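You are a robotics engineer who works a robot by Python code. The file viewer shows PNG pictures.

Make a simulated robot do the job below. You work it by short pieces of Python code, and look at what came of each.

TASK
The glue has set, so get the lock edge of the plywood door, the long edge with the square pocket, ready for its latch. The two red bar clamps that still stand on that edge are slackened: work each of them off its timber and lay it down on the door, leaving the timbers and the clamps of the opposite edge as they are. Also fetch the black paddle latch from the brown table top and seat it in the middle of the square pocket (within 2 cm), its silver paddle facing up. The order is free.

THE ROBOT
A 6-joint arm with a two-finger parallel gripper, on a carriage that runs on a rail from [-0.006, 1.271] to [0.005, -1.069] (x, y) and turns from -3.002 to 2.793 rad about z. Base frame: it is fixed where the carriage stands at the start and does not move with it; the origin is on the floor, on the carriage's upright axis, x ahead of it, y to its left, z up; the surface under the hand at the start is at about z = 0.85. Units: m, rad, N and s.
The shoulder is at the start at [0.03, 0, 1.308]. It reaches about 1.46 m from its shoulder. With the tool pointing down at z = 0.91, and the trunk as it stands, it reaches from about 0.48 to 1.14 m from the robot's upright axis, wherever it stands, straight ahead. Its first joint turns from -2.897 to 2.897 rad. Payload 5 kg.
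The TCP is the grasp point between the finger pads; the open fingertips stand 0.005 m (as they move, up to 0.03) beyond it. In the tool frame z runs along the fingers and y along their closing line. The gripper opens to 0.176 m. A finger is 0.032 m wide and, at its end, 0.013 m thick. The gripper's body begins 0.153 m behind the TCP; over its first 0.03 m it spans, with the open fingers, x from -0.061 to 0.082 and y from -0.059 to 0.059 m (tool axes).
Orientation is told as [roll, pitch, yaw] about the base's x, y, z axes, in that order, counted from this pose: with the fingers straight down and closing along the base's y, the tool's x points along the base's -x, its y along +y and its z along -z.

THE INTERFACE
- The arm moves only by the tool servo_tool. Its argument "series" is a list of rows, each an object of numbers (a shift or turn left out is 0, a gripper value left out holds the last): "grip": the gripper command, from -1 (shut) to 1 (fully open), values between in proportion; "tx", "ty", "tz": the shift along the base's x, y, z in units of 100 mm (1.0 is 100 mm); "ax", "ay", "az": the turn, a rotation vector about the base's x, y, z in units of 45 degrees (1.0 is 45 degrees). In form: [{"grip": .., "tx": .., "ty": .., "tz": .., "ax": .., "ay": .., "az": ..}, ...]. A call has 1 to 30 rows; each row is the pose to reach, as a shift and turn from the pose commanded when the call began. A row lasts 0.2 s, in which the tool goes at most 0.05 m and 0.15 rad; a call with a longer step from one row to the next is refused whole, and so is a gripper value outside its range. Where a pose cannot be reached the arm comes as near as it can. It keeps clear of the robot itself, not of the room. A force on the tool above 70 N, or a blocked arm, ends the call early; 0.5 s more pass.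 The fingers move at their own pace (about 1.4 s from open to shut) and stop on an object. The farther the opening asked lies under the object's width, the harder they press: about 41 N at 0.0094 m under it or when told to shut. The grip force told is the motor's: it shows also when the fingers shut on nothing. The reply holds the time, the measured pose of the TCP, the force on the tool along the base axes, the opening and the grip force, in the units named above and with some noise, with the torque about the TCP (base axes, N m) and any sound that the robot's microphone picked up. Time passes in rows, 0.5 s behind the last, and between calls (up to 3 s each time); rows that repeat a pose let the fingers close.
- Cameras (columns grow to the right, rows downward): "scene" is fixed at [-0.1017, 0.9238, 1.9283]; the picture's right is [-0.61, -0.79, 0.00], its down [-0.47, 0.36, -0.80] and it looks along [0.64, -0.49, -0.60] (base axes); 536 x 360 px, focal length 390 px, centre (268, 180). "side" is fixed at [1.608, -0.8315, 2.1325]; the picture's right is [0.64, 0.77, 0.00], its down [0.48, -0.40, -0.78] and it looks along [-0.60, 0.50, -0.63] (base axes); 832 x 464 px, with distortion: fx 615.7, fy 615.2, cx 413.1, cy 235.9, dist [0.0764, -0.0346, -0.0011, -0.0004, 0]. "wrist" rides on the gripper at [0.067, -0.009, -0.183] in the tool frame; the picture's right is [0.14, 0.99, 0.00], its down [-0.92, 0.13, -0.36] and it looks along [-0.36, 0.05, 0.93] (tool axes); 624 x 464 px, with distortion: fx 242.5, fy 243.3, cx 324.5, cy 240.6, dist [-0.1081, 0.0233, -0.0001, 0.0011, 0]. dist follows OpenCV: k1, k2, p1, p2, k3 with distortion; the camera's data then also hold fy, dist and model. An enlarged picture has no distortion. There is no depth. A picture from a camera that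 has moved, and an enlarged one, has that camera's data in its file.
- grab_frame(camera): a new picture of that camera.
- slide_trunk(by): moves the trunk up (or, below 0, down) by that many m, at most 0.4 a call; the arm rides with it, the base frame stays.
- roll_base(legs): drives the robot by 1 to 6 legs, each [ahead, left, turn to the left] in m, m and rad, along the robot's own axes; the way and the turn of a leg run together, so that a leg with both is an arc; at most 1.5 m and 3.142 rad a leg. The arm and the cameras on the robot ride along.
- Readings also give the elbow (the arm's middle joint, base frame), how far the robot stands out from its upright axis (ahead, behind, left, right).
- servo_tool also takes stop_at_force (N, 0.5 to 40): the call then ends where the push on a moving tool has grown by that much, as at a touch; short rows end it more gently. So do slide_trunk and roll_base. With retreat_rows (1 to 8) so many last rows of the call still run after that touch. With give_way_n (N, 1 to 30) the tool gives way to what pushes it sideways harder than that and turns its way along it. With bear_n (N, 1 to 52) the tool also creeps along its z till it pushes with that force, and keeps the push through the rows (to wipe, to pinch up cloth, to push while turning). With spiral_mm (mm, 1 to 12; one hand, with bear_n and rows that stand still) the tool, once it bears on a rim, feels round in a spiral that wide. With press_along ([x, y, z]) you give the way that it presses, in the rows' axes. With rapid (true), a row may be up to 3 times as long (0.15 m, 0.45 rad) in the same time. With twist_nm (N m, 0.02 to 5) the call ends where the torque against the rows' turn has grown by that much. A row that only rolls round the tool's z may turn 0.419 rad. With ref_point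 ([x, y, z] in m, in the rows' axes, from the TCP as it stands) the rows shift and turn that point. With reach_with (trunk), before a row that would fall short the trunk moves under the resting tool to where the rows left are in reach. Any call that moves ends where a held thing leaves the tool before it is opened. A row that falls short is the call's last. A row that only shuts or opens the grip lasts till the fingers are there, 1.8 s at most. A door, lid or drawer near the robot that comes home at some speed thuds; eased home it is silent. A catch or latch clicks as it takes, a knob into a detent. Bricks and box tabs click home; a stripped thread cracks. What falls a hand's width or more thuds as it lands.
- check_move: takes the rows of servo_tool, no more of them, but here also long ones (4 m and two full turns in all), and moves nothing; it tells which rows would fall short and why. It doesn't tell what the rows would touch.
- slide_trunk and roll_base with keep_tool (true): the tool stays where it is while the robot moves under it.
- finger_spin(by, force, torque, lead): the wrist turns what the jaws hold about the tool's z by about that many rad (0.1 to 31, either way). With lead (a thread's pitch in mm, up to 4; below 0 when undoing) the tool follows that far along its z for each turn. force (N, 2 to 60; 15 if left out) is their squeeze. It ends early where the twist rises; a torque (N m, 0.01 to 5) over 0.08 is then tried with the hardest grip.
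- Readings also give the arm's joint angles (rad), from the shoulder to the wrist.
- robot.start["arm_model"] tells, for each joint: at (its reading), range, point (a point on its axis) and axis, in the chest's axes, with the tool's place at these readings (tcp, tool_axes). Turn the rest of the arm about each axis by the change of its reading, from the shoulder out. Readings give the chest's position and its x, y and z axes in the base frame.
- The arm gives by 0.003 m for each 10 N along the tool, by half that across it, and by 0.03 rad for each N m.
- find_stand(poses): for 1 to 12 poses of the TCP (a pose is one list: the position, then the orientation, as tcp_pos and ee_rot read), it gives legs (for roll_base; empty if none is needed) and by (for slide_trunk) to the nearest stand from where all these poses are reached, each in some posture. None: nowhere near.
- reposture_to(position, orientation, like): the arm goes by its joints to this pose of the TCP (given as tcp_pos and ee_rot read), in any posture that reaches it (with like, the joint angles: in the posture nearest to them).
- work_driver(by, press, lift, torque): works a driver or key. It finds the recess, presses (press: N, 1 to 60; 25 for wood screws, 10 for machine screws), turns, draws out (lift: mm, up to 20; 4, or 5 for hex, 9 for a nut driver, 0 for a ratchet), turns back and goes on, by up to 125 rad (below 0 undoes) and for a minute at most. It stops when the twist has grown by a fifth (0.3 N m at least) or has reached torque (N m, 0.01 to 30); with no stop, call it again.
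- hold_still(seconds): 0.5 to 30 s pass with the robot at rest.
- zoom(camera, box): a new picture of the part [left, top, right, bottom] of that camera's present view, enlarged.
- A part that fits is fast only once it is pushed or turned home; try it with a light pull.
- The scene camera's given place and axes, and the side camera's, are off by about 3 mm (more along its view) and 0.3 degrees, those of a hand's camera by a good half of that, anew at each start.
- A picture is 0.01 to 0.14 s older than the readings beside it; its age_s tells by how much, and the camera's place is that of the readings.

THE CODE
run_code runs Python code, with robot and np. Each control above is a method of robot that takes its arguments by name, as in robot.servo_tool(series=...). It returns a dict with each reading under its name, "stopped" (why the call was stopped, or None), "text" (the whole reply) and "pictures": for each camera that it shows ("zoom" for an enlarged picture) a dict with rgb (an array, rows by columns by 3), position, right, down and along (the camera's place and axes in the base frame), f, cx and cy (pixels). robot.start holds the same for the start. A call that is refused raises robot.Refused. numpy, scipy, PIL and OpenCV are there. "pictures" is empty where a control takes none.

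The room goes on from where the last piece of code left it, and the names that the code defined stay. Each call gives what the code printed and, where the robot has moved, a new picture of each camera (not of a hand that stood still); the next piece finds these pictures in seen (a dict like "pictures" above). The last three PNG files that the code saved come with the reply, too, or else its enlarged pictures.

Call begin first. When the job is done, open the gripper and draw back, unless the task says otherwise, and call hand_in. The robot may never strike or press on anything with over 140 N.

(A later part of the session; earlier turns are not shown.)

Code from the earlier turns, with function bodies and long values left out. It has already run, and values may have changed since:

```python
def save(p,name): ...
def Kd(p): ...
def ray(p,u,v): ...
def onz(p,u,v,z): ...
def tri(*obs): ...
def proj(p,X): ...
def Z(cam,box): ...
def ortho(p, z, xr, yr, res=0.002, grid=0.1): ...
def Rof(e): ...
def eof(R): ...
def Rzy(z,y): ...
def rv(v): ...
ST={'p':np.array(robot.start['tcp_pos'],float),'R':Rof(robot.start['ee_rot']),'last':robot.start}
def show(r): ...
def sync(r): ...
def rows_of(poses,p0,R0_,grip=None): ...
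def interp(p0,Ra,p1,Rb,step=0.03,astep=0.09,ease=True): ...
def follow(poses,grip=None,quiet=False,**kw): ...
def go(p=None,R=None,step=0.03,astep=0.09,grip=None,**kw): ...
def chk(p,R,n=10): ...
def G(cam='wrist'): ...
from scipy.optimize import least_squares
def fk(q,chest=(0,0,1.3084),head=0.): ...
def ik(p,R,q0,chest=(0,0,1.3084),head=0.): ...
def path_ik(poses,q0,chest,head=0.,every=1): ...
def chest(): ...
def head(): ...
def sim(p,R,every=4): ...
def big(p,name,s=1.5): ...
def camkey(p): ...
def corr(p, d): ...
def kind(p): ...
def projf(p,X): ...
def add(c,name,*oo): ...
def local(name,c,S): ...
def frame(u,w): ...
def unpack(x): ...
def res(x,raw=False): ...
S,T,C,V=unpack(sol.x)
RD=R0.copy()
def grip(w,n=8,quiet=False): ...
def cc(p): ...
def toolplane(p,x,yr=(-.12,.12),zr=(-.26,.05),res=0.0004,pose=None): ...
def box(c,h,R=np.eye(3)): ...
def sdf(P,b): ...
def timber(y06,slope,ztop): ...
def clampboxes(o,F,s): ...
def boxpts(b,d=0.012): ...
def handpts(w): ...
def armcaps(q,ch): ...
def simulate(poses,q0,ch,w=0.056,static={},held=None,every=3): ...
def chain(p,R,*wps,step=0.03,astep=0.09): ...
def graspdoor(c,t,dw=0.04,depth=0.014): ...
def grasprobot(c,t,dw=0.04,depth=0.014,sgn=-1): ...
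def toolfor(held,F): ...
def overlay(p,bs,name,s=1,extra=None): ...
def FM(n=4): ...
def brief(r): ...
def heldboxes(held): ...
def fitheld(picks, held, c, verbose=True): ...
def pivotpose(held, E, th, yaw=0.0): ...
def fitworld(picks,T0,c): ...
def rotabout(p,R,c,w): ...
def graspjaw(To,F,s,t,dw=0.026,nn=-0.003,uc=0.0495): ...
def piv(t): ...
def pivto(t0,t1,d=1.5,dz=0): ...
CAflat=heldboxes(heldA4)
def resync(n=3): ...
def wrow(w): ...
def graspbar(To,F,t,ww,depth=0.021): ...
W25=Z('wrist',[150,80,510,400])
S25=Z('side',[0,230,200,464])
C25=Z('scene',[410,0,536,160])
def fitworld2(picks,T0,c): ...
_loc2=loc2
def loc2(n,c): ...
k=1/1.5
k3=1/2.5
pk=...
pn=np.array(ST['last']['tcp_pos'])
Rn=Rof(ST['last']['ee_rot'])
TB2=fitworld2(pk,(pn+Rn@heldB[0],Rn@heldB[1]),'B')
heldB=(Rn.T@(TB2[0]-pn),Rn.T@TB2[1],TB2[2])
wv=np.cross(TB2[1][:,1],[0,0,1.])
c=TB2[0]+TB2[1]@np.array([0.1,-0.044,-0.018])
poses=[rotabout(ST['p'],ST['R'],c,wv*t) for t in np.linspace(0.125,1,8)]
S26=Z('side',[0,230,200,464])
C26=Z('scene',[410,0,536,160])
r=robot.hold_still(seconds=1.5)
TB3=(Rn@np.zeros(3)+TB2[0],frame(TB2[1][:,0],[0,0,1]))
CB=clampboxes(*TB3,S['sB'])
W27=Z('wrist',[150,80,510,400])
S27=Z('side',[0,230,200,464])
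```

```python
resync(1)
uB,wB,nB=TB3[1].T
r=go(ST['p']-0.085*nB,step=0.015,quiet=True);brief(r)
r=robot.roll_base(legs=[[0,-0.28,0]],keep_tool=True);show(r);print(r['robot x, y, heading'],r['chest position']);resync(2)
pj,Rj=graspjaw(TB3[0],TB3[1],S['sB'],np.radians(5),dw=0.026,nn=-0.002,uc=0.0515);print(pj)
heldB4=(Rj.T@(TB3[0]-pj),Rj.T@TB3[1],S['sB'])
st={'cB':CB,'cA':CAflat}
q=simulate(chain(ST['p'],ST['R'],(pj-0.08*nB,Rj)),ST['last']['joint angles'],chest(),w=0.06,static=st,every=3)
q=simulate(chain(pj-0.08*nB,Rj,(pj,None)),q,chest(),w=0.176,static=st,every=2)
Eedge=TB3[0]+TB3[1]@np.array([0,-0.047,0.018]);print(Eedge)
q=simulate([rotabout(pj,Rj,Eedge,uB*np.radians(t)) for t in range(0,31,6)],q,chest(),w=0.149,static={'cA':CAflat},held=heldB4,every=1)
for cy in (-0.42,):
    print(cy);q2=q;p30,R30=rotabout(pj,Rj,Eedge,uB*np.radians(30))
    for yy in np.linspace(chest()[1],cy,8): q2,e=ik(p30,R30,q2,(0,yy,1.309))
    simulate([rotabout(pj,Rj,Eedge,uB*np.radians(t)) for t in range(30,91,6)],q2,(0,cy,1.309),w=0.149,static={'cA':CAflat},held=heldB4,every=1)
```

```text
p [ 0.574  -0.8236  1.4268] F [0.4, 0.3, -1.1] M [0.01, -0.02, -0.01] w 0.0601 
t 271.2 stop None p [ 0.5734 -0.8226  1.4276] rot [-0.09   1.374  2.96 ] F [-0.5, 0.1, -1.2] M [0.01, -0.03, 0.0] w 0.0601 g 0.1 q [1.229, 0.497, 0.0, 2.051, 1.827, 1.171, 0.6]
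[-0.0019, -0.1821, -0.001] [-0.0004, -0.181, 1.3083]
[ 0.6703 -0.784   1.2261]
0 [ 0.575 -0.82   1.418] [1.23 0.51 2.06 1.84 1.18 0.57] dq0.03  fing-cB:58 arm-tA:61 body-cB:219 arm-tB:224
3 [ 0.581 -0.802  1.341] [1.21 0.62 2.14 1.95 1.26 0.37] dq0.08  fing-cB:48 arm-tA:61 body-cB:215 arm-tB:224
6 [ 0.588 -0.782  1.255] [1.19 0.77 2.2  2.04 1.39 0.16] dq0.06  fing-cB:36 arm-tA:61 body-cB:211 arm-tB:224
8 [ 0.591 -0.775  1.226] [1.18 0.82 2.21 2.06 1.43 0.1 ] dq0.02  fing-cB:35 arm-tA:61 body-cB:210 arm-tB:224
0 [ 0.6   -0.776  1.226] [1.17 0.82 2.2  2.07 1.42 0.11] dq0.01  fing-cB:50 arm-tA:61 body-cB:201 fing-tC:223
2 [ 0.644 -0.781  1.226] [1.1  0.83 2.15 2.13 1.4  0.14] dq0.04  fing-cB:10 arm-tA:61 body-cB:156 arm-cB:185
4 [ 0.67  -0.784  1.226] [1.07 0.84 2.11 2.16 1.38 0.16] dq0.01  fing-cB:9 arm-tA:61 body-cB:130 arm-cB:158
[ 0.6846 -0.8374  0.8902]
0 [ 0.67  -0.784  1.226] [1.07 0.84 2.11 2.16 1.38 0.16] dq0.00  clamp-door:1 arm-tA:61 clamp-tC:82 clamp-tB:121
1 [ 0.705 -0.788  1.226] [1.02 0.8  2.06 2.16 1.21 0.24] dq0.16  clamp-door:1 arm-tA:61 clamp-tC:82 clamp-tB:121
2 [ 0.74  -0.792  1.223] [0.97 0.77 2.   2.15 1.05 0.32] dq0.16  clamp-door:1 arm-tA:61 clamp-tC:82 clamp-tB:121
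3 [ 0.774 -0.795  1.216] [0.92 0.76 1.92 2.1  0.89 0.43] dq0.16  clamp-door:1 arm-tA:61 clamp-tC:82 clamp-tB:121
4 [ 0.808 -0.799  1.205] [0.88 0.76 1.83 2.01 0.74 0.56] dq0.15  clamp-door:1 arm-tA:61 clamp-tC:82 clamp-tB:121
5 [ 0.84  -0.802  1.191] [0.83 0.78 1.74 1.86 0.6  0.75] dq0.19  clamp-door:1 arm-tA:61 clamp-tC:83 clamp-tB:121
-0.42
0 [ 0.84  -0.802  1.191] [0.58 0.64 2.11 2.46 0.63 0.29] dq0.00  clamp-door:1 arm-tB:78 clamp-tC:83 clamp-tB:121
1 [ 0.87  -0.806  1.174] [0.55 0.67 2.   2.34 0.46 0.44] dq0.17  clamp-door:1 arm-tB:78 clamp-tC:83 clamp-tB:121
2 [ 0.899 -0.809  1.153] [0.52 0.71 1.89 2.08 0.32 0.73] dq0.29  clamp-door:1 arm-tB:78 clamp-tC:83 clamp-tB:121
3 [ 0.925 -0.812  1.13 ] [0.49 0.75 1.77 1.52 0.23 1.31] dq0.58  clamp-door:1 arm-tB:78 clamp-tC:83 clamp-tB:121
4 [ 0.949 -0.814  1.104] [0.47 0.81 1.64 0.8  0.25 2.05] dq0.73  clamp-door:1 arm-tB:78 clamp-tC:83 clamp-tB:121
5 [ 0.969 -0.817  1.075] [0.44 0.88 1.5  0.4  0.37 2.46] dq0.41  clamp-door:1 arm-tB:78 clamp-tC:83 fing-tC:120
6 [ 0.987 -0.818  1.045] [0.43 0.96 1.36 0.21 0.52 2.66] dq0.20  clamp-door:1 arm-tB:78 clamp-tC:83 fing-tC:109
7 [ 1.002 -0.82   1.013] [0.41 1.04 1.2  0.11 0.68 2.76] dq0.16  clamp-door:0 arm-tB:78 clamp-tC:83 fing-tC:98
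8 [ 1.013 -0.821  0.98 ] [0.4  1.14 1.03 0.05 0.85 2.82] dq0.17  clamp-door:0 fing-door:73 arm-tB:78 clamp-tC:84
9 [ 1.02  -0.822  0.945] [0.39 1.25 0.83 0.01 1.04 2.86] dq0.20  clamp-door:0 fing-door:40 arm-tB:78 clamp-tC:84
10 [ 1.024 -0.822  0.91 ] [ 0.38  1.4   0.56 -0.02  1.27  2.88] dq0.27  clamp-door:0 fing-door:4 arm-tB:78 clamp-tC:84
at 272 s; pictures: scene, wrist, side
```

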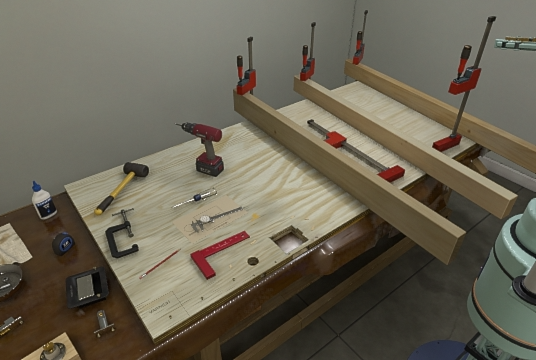

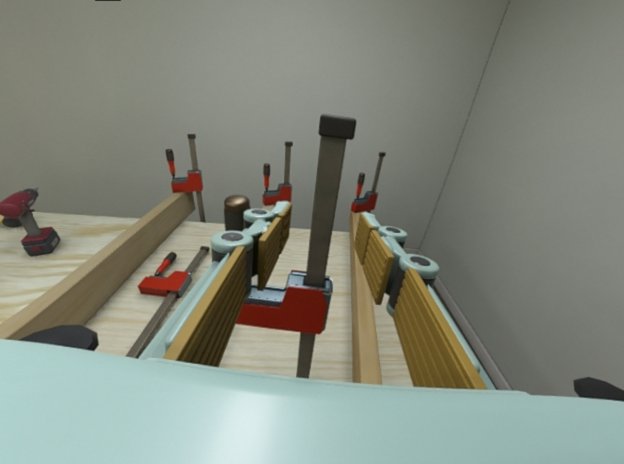

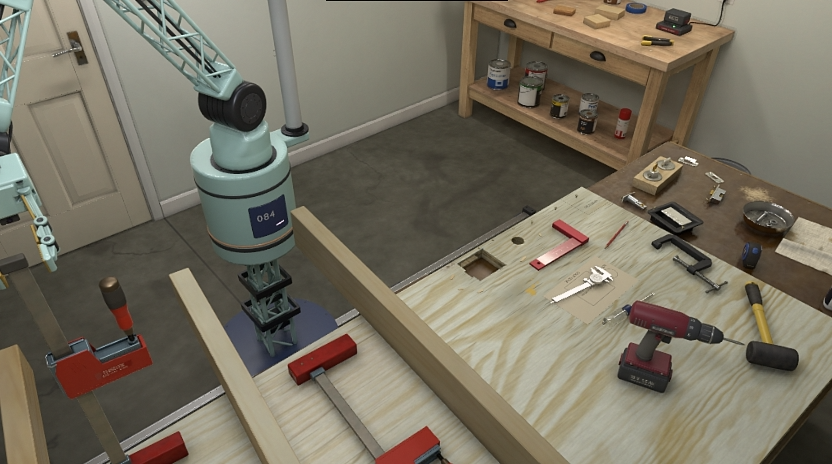

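```python
r=go(pj-0.085*nB,Rj,step=0.025,quiet=True)
r=grip(0.176,6,quiet=True);resync(2)
r=go(pj-0.035*nB,Rj,step=0.012)
W28=Z('wrist',[100,60,560,402]);overlay(W28,CB,'ov.png',1.6)
S28=Z('side',[0,270,200,420]);overlay(S28,CB,'ov2.png',1.3)
```

```text
t 280.0 stop None p [ 0.6361 -0.7788  1.2245] rot [0.011 1.485 3.048] F [0.4, 0.5, -0.4] M [0.02, 0.02, 0.05] w 0.1758 g 0.0 q [1.115, 0.833, 0.0, 2.154, 2.112, 1.405, 0.131]
   > joints allow a turn about the tool's z of: [2.793, -3.142]
at 280 s; pictures: scene, wrist, side, ov.png, ov2.png
```

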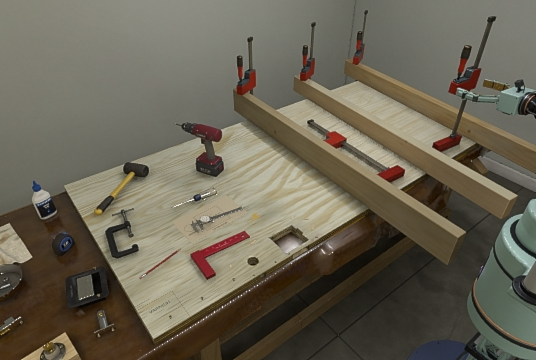

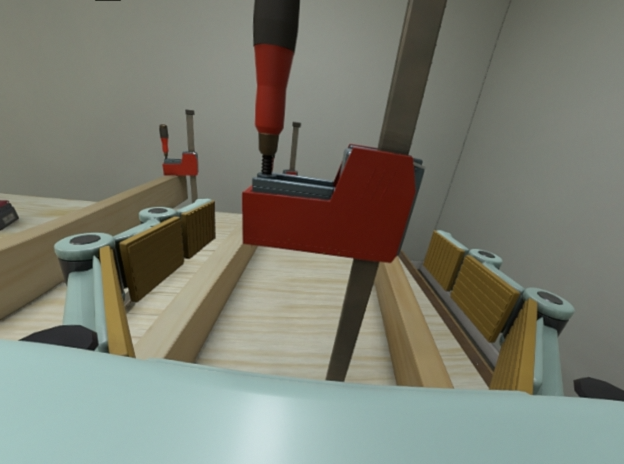

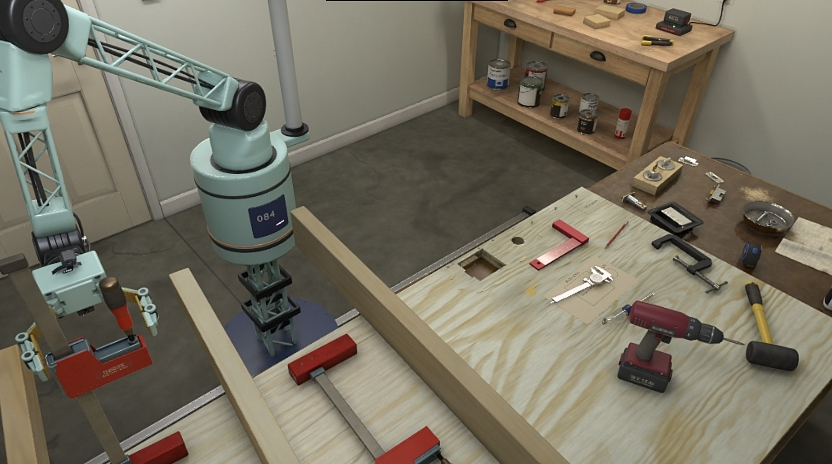

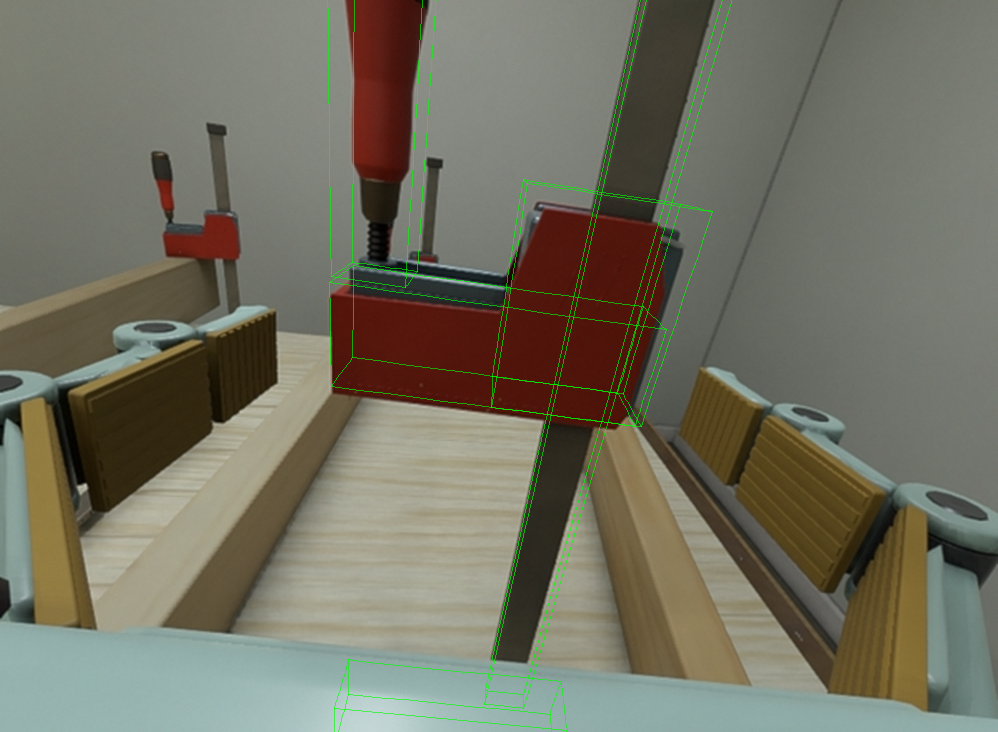

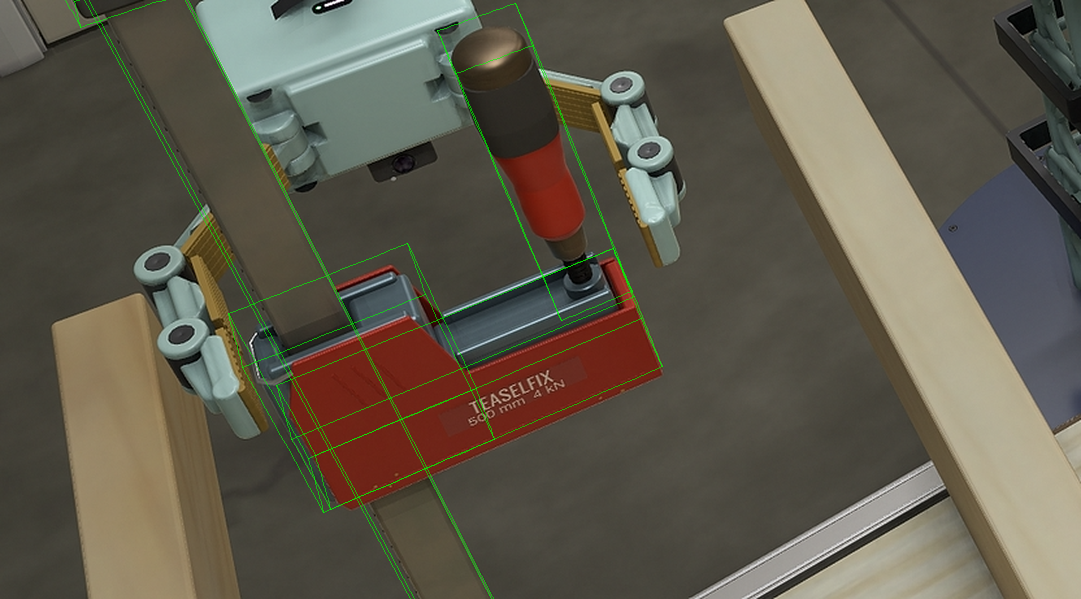

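```python
pj=pj-0.003*uB+0.001*nB-[0,0,0.001]
r=go(pj,step=0.008,quiet=True);brief(r)
if np.linalg.norm(r['contact_force'])<2.5:
    r=robot.servo_tool(series=[wrow(w) for w in (0.168,0.160,0.155,0.151,0.147,0.143,0.139,0.134,0.12,0,0,0)]);show(r);ST['last']=r
    r=FM();brief(r)
pn=np.array(r['tcp_pos']);Rn=Rof(r['ee_rot'])
heldB4=(Rn.T@(TB3[0]-[0,0,0.003]-pn),Rn.T@TB3[1],S['sB'])
W29=Z('wrist',[100,60,560,402]);overlay(W29,heldboxes(heldB4),'ov.png',1.6)
S29=Z('side',[0,290,180,420]);overlay(S29,heldboxes(heldB4),'ov2.png',1.3)
```

```text
p [ 0.6718 -0.786   1.2242] F [0.5, 0.0, 0.7] M [-0.01, 0.01, 0.02] w 0.1758 
t 285.0 stop None p [ 0.6718 -0.7837  1.224 ] rot [-0.002  1.483  3.04 ] F [0.0, 3.3, 0.5] M [-0.12, 0.28, -0.05] w 0.148 g 39.4 q [1.07, 0.845, 0.0, 2.105, 2.147, 1.377, 0.162]
   > mean force: [-0.27, 2.54, -0.05]
   > joints allow a turn about the tool's z of: [2.793, -3.142]
p [ 0.6718 -0.7838  1.2239] F [-0.3, 4.12, -0.02] M [0.11, -0.39, -0.64] w 0.148
at 286 s; pictures: scene, wrist, side, ov.png, ov2.png
```

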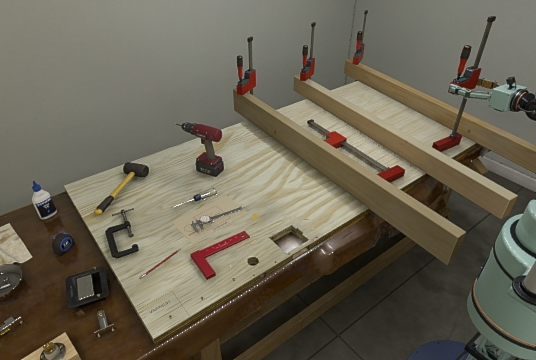

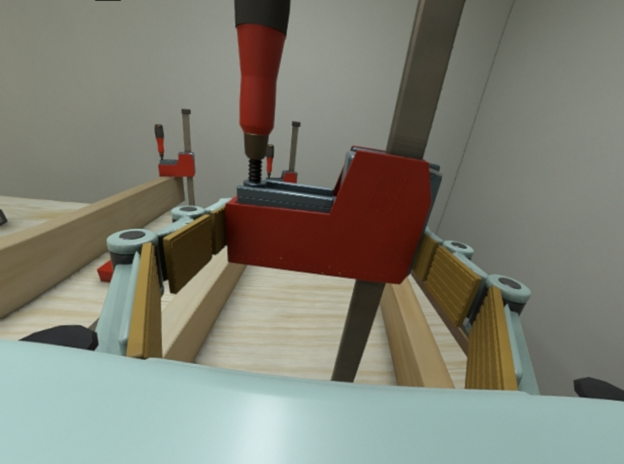

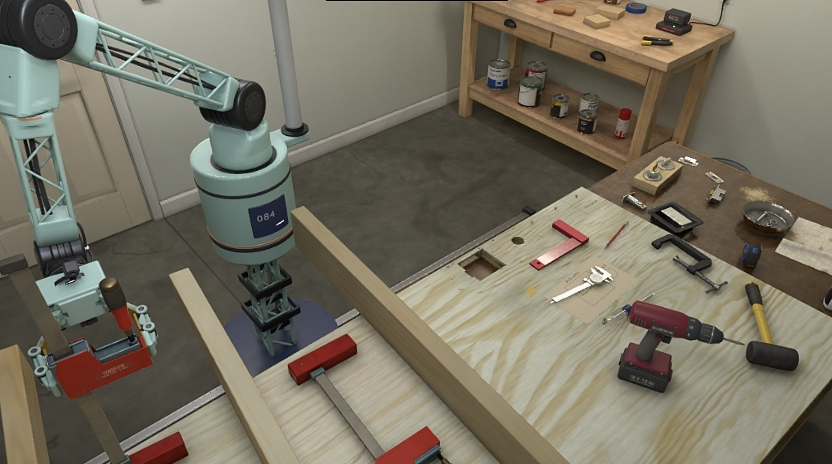

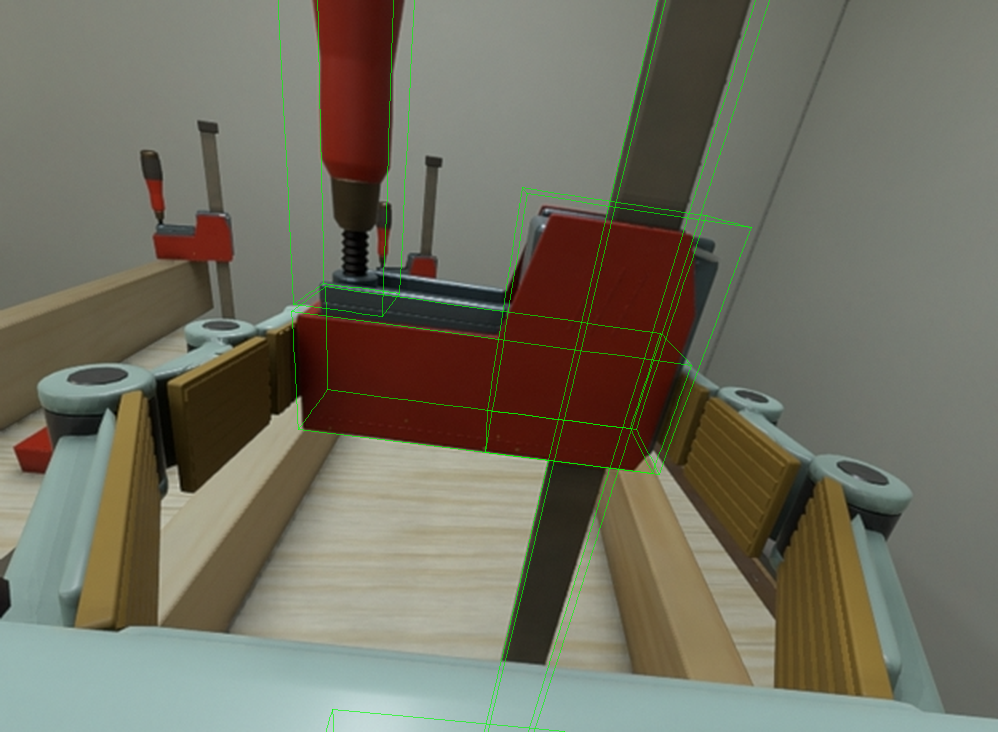

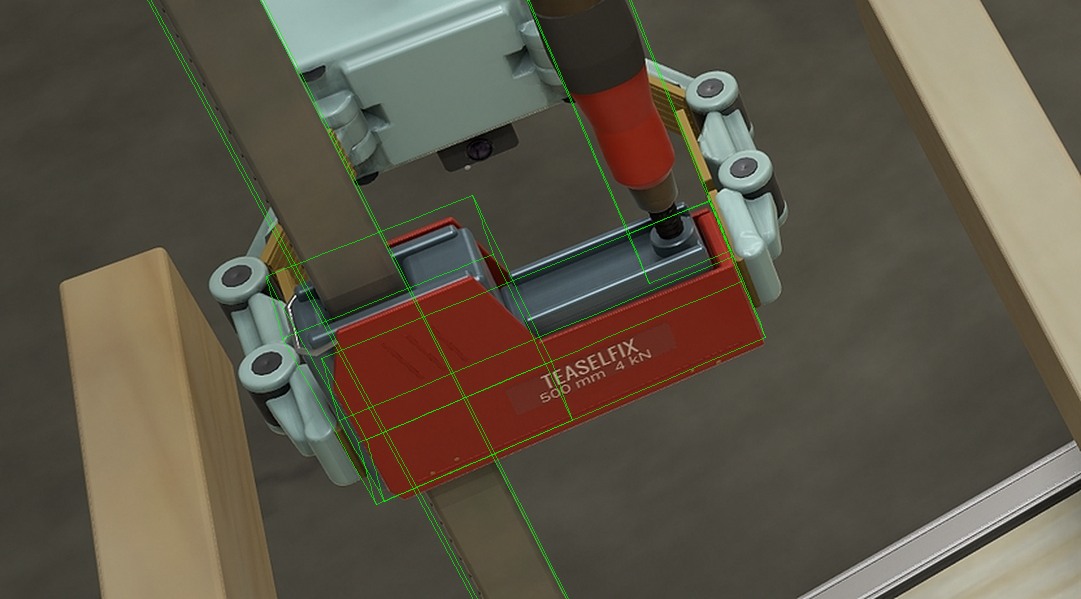

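```python
pj=pj+0.001*uB
Eedge=np.array([0.6846+0.0005,-0.8374,0.8895])
def piv(t): return rotabout(pj,Rj,Eedge,uB*np.radians(t))
r=pivto(0,9);r=pivto(9,21)
pc=ST['p'].copy();pm=np.array(r['tcp_pos'])
F=np.array(r['mean force'])
if np.linalg.norm(F)<12:
    r=robot.roll_base(legs=[[0,-0.24,0]],keep_tool=True);show(r);print(r['robot x, y, heading'],r['chest position']);ST['last']=r
    r=FM();brief(r);print(r['ee_rot'],pc,pm,eof(ST['R']))
W30=Z('wrist',[100,60,560,402]);overlay(W30,heldboxes(heldB4),'ov.png',1.3)
C30=Z('scene',[380,10,536,170]);overlay(C30,heldboxes(heldB4),'ov3.png',2)
```

```text
9 p [ 0.7243 -0.7908  1.223 ] F [1.07, 1.61, 0.38] M [-0.75, -0.38, -0.41] w 0.148 
21 p [ 0.7922 -0.7979  1.2098] F [3.72, 1.4, 0.05] M [-1.02, -0.51, 0.05] w 0.148 
t 295.4 stop None p [ 0.7911 -0.7969  1.2083] rot [-0.005  1.119  3.032] F [0.3, 2.4, -0.6] M [1.02, 0.3, 0.17] w 0.148 g 39.0 q [0.641, 0.642, 0.0, 2.267, 2.524, 0.923, 0.152]
[-0.0011, -0.4149, -0.007] [0.0029, -0.4198, 1.3081]
p [ 0.7929 -0.7986  1.2077] F [2.91, 0.01, 0.3] M [0.44, 0.61, 0.42] w 0.148 
[-0.004, 1.112, 3.034] [ 0.7919 -0.7992  1.2098] [ 0.7922 -0.7979  1.2098] [0.     1.117  3.0333]
at 296 s; pictures: scene, wrist, side, ov.png, ov3.png
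```

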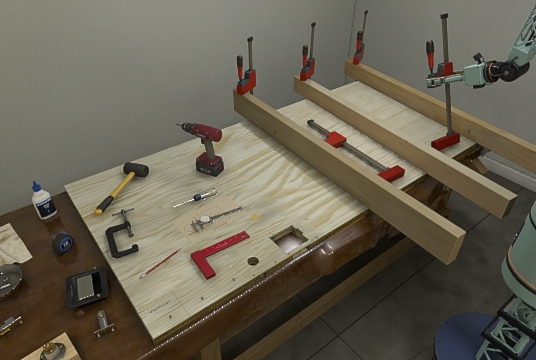

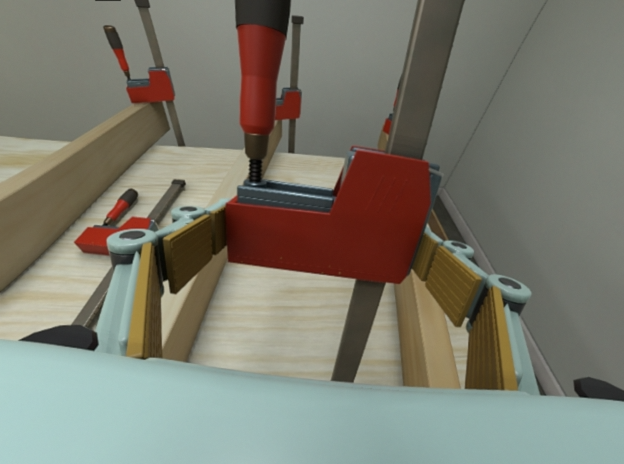

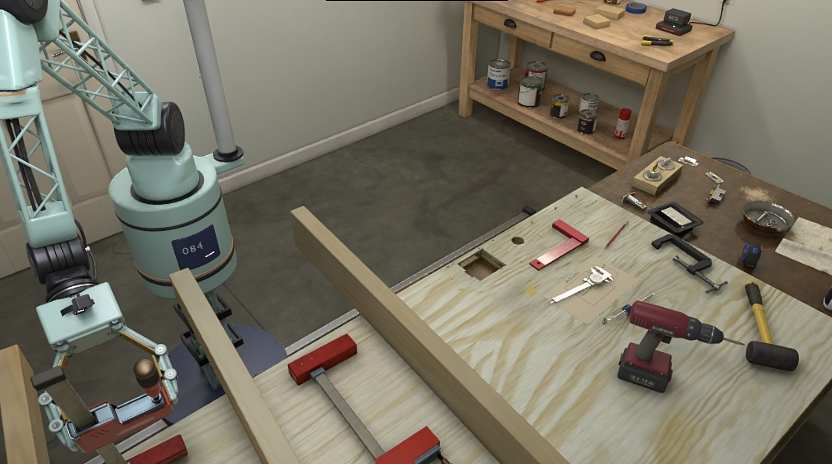

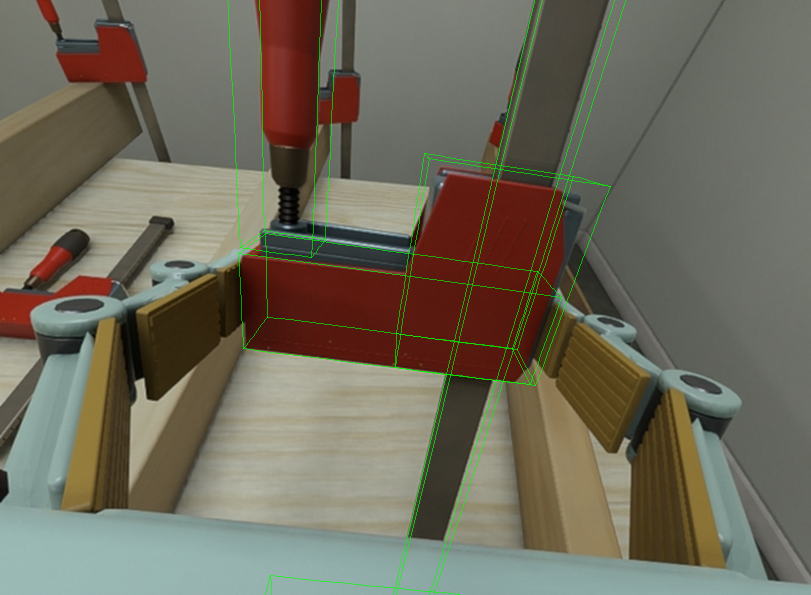

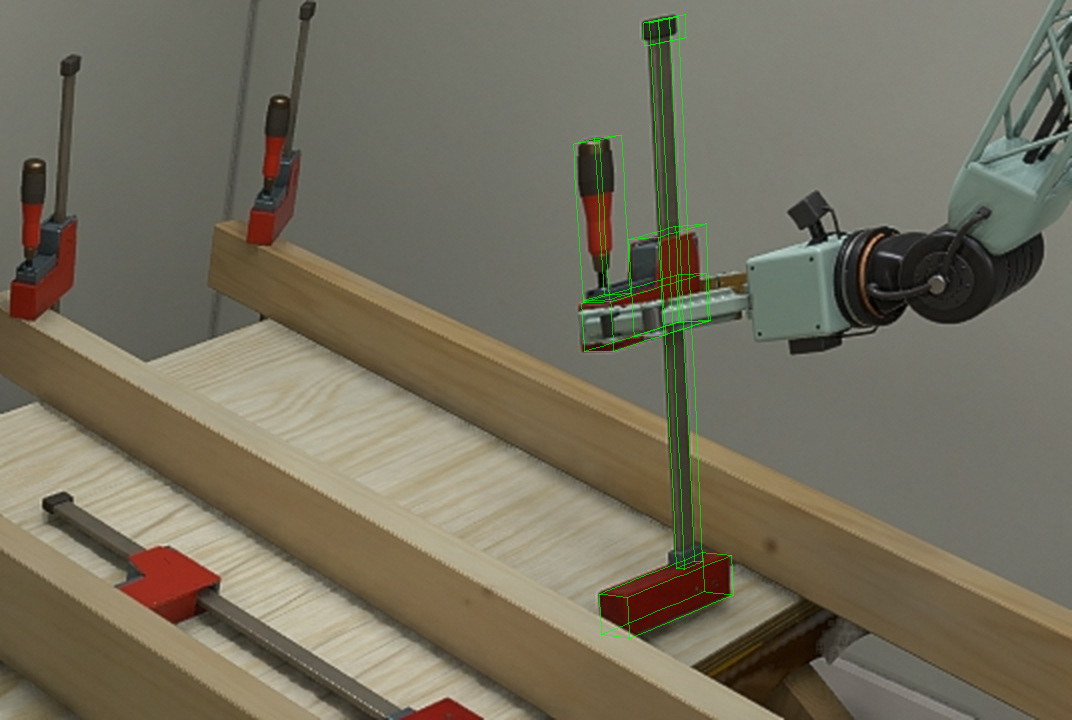

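```python
r=pivto(21,42,1.4)
r=pivto(42,55,0.65)
W30=Z('wrist',[100,60,560,402]);overlay(W30,heldboxes(heldB4),'ov.png',1.3)
if r['width']>0.14 and r['mean force'][2]>-14:
    r=pivto(55,66,1.0)
    r=pivto(66,78,1.4);show(r)
W31=Z('wrist',[100,60,560,402]);overlay(W31,heldboxes(heldB4),'ov2.png',1.3)
C31=Z('scene',[330,40,500,180]);overlay(C31,heldboxes(heldB4),'ov3.png',2)
```

```text
42 p [ 0.8992 -0.8094  1.1466] F [-0.01, 0.14, -6.31] M [-1.79, -0.1, 0.6] w 0.148 
55 p [ 0.9536 -0.8151  1.0922] F [-0.4, -0.27, -7.14] M [-0.89, 0.97, -0.38] w 0.148 
66 p [ 0.9876 -0.8196  1.0367] F [0.48, 0.36, -6.63] M [-0.91, 0.92, 0.0] w 0.148 
78 p [ 1.0136 -0.822   0.9706] F [0.18, -0.55, -7.17] M [1.21, 0.31, -0.06] w 0.148 
t 310.7 stop None p [ 1.0136 -0.822   0.9706] rot [0.006 0.121 3.027] F [1.6, -0.7, -5.8] M [1.21, 0.31, -0.06] w 0.148 g 39.5 q [0.394, 1.143, 0.0, 1.04, 0.037, 0.843, 2.834]
   > mean force: [0.18, -0.55, -7.17]
   > joints allow a turn about the tool's z of: [0.175, -5.76]
at 311 s; pictures: scene, wrist, side, ov.png, ov2.png, ov3.png
```

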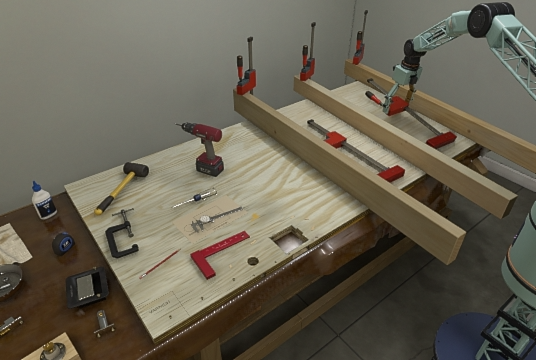

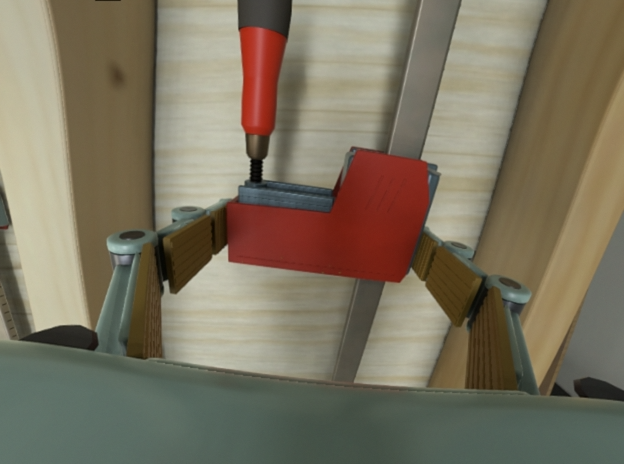

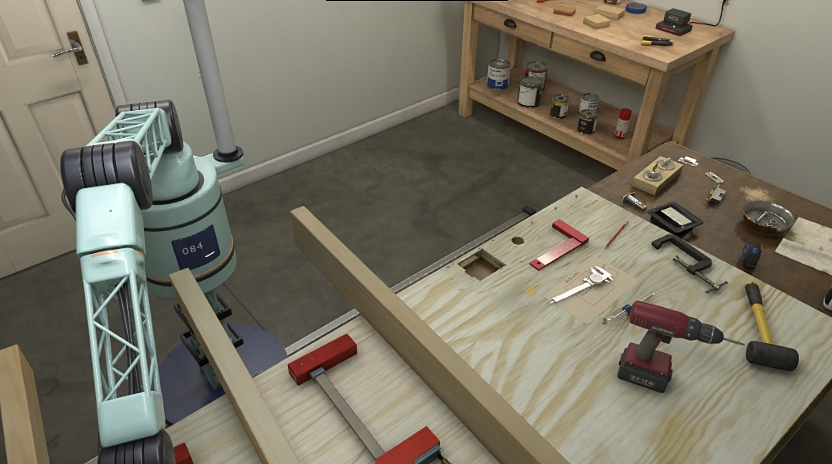

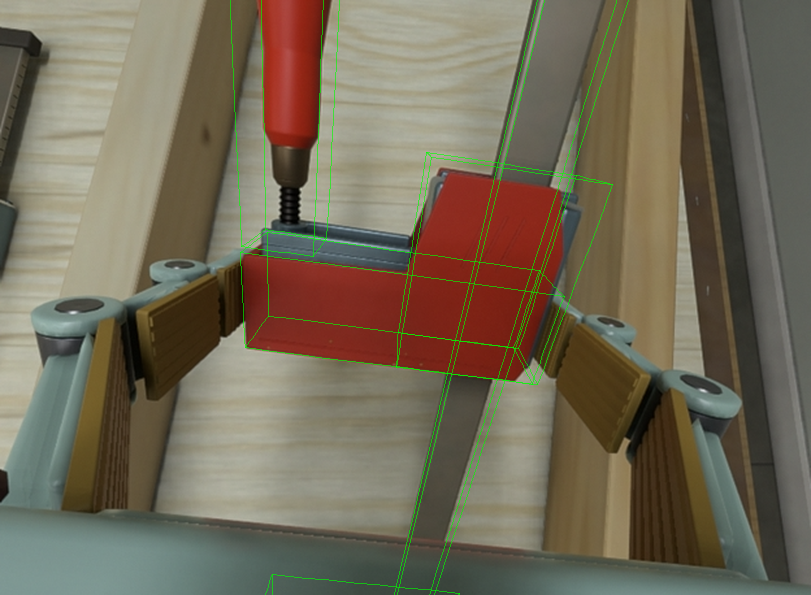

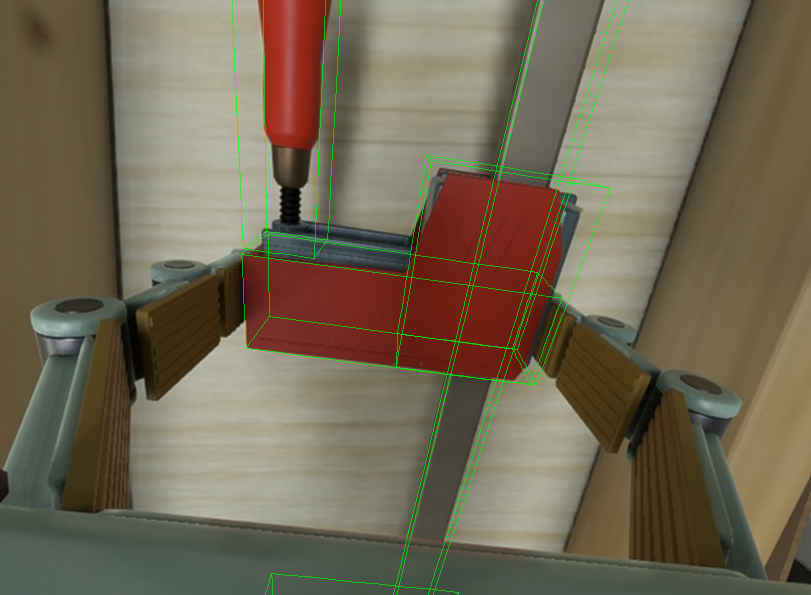

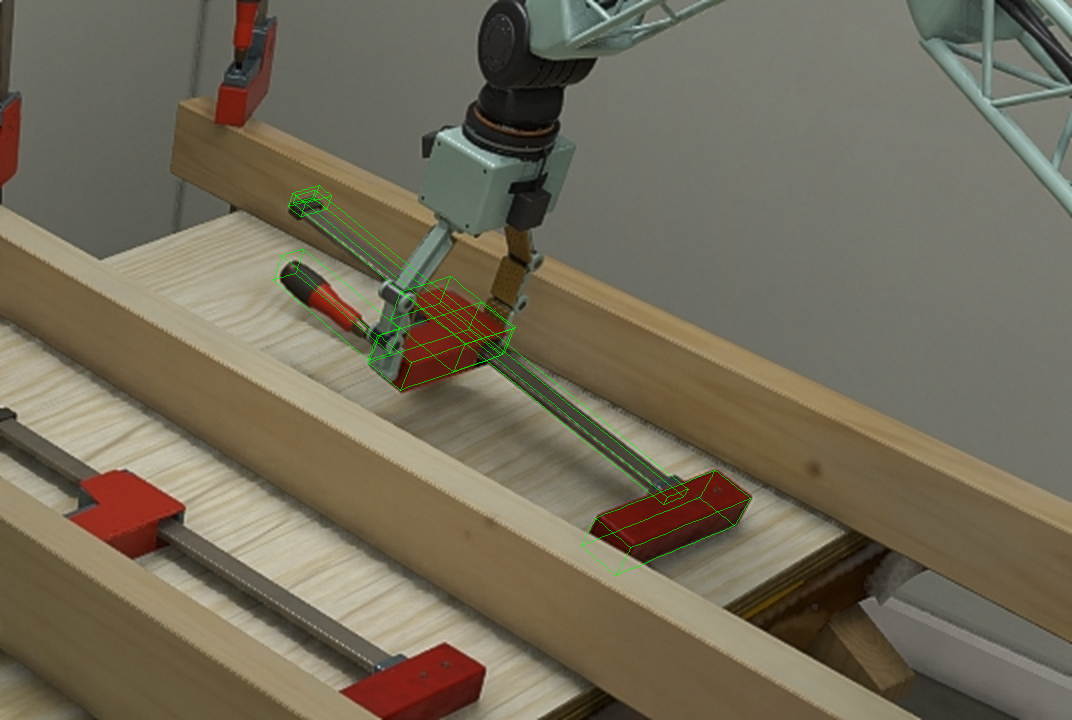

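```python
r=pivto(78,87.5,1.0)
t=87.5;down=False
for k in range(10):
    r=pivto(t,t+0.41,0.4);t+=0.41
    if r['mean force'][2]>-1.5: down=True;break
if down:
    r=robot.servo_tool(series=[wrow(w) for w in (0.14,0.14,0.146,0.146,0.152,0.16,0.172,0.172,0.172)]);show(r);sync(r)
    CBflat=heldboxes(heldB4)
    r=go(ST['p']+[-0.005,0,0.06],step=0.015)
    r=go([0.92,-0.78,1.28],step=0.035)
```

```text
87.5 p [ 1.0217 -0.823   0.9173] F [-0.34, 0.23, -7.29] M [-0.6, 0.62, 0.04] w 0.148 
87.91 p [ 1.0233 -0.8233  0.915 ] F [-0.25, -0.06, -7.31] M [-0.4, -0.43, 0.16] w 0.148 
88.32 p [ 1.0234 -0.8223  0.9114] F [-0.79, 0.28, -7.19] M [-0.48, 0.7, -0.42] w 0.148 
88.72999999999999 p [ 1.0236 -0.8231  0.9116] F [-0.53, 0.26, -2.94] M [-1.41, -0.25, -0.48] w 0.148 
89.13999999999999 p [ 1.0227 -0.8243  0.9115] F [-1.36, 0.55, -1.8] M [-1.38, 0.79, 1.45] w 0.1476 
89.54999999999998 p [ 1.0245 -0.8247  0.9112] F [-1.01, 0.72, 1.24] M [-2.78, 0.65, -0.03] w 0.1482 
t 322.6 stop None p [ 1.0246 -0.8243  0.9116] rot [ 0.007 -0.078  3.03 ] F [0.4, -1.1, -0.3] M [0.03, 0.01, -0.01] w 0.1719 g 0.0 q [0.375, 1.375, 0.0, 0.606, -0.026, 1.234, 2.882]
   > mean force: [-0.31, 0.37, -0.51]
   > joints allow a turn about the tool's z of: [0.0, -5.76]
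t 324.5 stop None p [ 1.0195 -0.8222  0.9692] rot [-0.007 -0.079  3.035] F [0.6, -0.2, -0.4] M [0.0, 0.02, 0.0] w 0.1719 g 0.1 q [0.38, 1.302, 0.0, 0.653, -0.016, 1.264, 2.871]
   > joints allow a turn about the tool's z of: [0.0, -5.76]
t 327.4 stop None p [ 0.9177 -0.7785  1.2783] rot [ 0.003 -0.075  3.034] F [-0.4, -0.6, 0.4] M [0.0, 0.01, -0.02] w 0.1719 g 0.1 q [0.374, 0.848, 0.0, 1.016, -0.021, 1.349, 2.878]
   > joints allow a turn about the tool's z of: [0.0, -5.76]
at 327 s; pictures: scene, wrist, side
```

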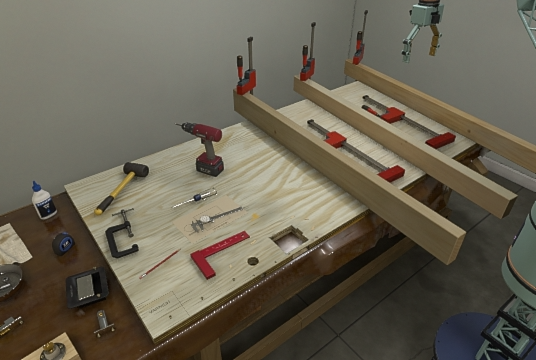

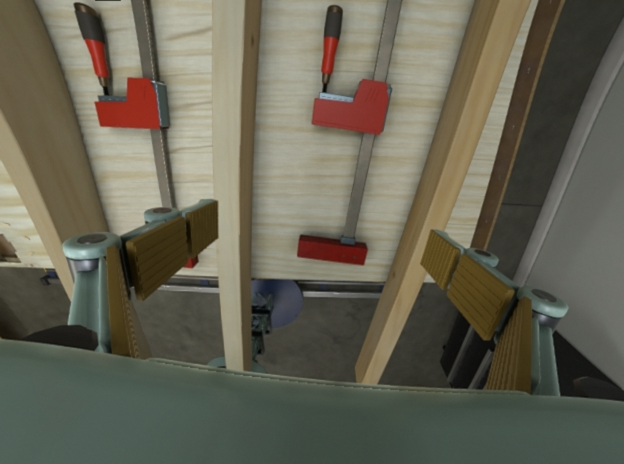

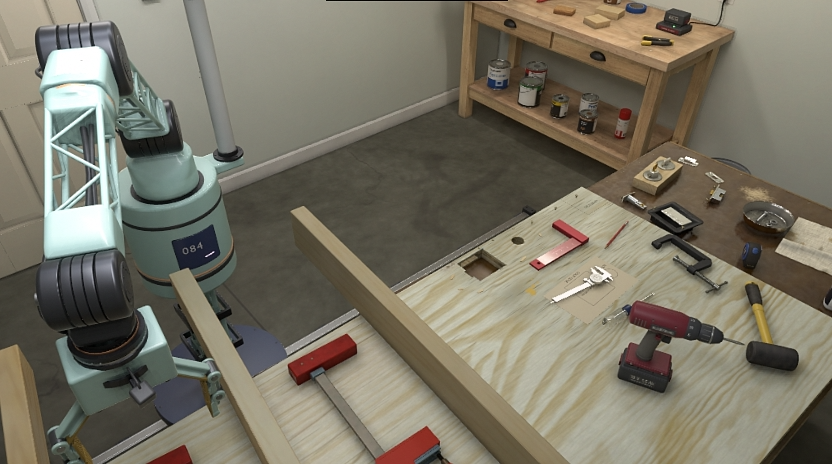

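```python
r=go([0.8,-0.6,1.32],rv([0,0,-np.pi/2-0.05])@RD,astep=0.12,quiet=True)
r=go([0.72,-0.58,1.32],RD,astep=0.12);
r=robot.roll_base(legs=[[0,0.82,0]]);show(r);print(r['robot x, y, heading'],r['chest position']);resync(1)
grip(0.176,3,quiet=True)
r=go([0.70,0.233,1.08],RD)
resync(1)
P1=Z('wrist',[170,60,480,290])
```

```text
t 334.7 stop None p [ 0.719  -0.5786  1.3188] rot [-0.007 -0.001  0.004] F [0.5, -0.3, -0.1] M [0.05, 0.05, 0.0] w 0.1719 g 0.0 q [0.222, 0.401, 0.0, 1.791, -0.009, 0.948, -0.225]
   > joints allow a turn about the tool's z of: [3.142, -2.793]
t 339.3 stop None p [0.7134 0.2364 1.3183] rot [-0.009  0.    -0.003] F [-0.5, -0.4, 0.1] M [0.04, -0.04, 0.0] w 0.1719 g 0.1 q [0.222, 0.401, 0.0, 1.789, -0.009, 0.949, -0.222]
[0.0045, 0.3984, -0.003] [-0.0026, 0.3991, 1.3071]
t 343.3 stop None p [0.7001 0.2333 1.0788] rot [ 0.004  0.002 -0.002] F [1.5, -0.6, 0.4] M [0.0, 0.06, 0.0] w 0.1761 g 0.1 q [0.236, 0.642, 0.0, 1.991, 0.005, 0.511, -0.246]
   > joints allow a turn about the tool's z of: [3.142, -2.793]
at 344 s; pictures: scene, wrist, side, 345_zoom.png
```

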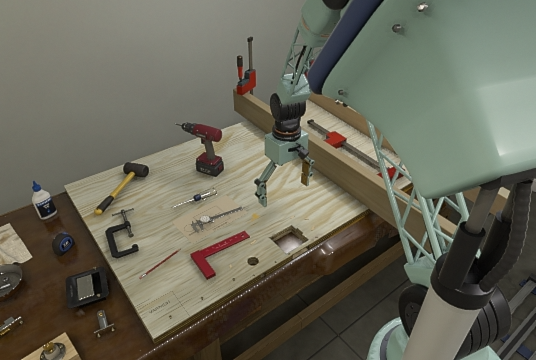

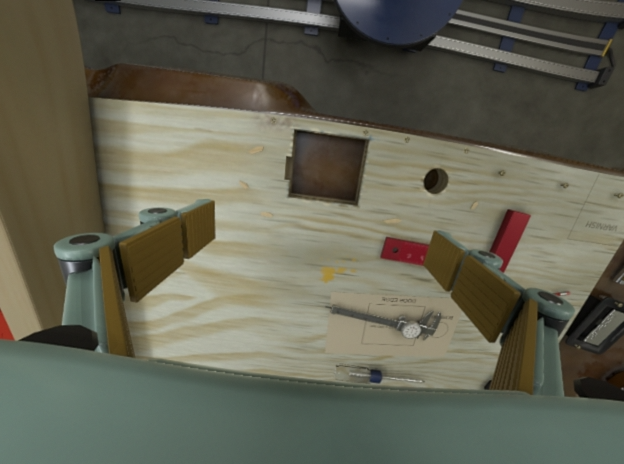

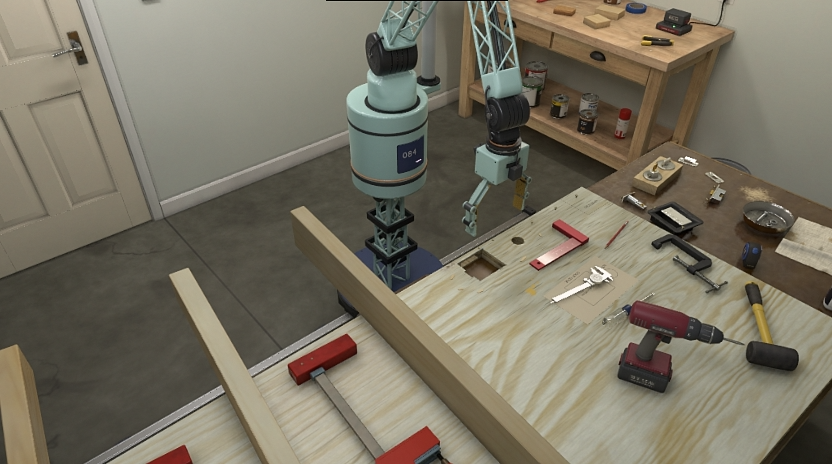

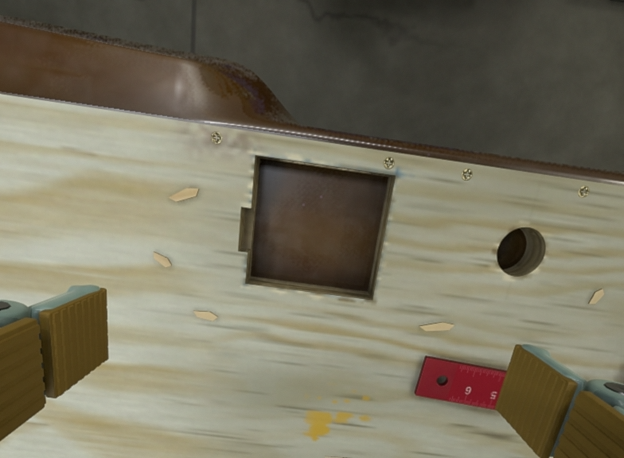

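```python
P2=Z('wrist',[265,115,390,220])
ortho(cc(P2),0.889,(0.58,0.74),(0.14,0.32),0.0002,0.01).save('o1.png')
r=go([0.80,0.60,1.12],quiet=True)
r=go([0.92,0.895,1.06],quiet=True);resync(1)
L1=Z('wrist',[240,90,420,250]);big(L1,'a.png',1.5)
ortho(cc(L1),0.889,(0.79,1.0),(0.78,1.0),0.00025,0.01).save('o2.png')
```

```text
at 351 s; pictures: scene, wrist, side, o1.png, a.png, o2.png
```

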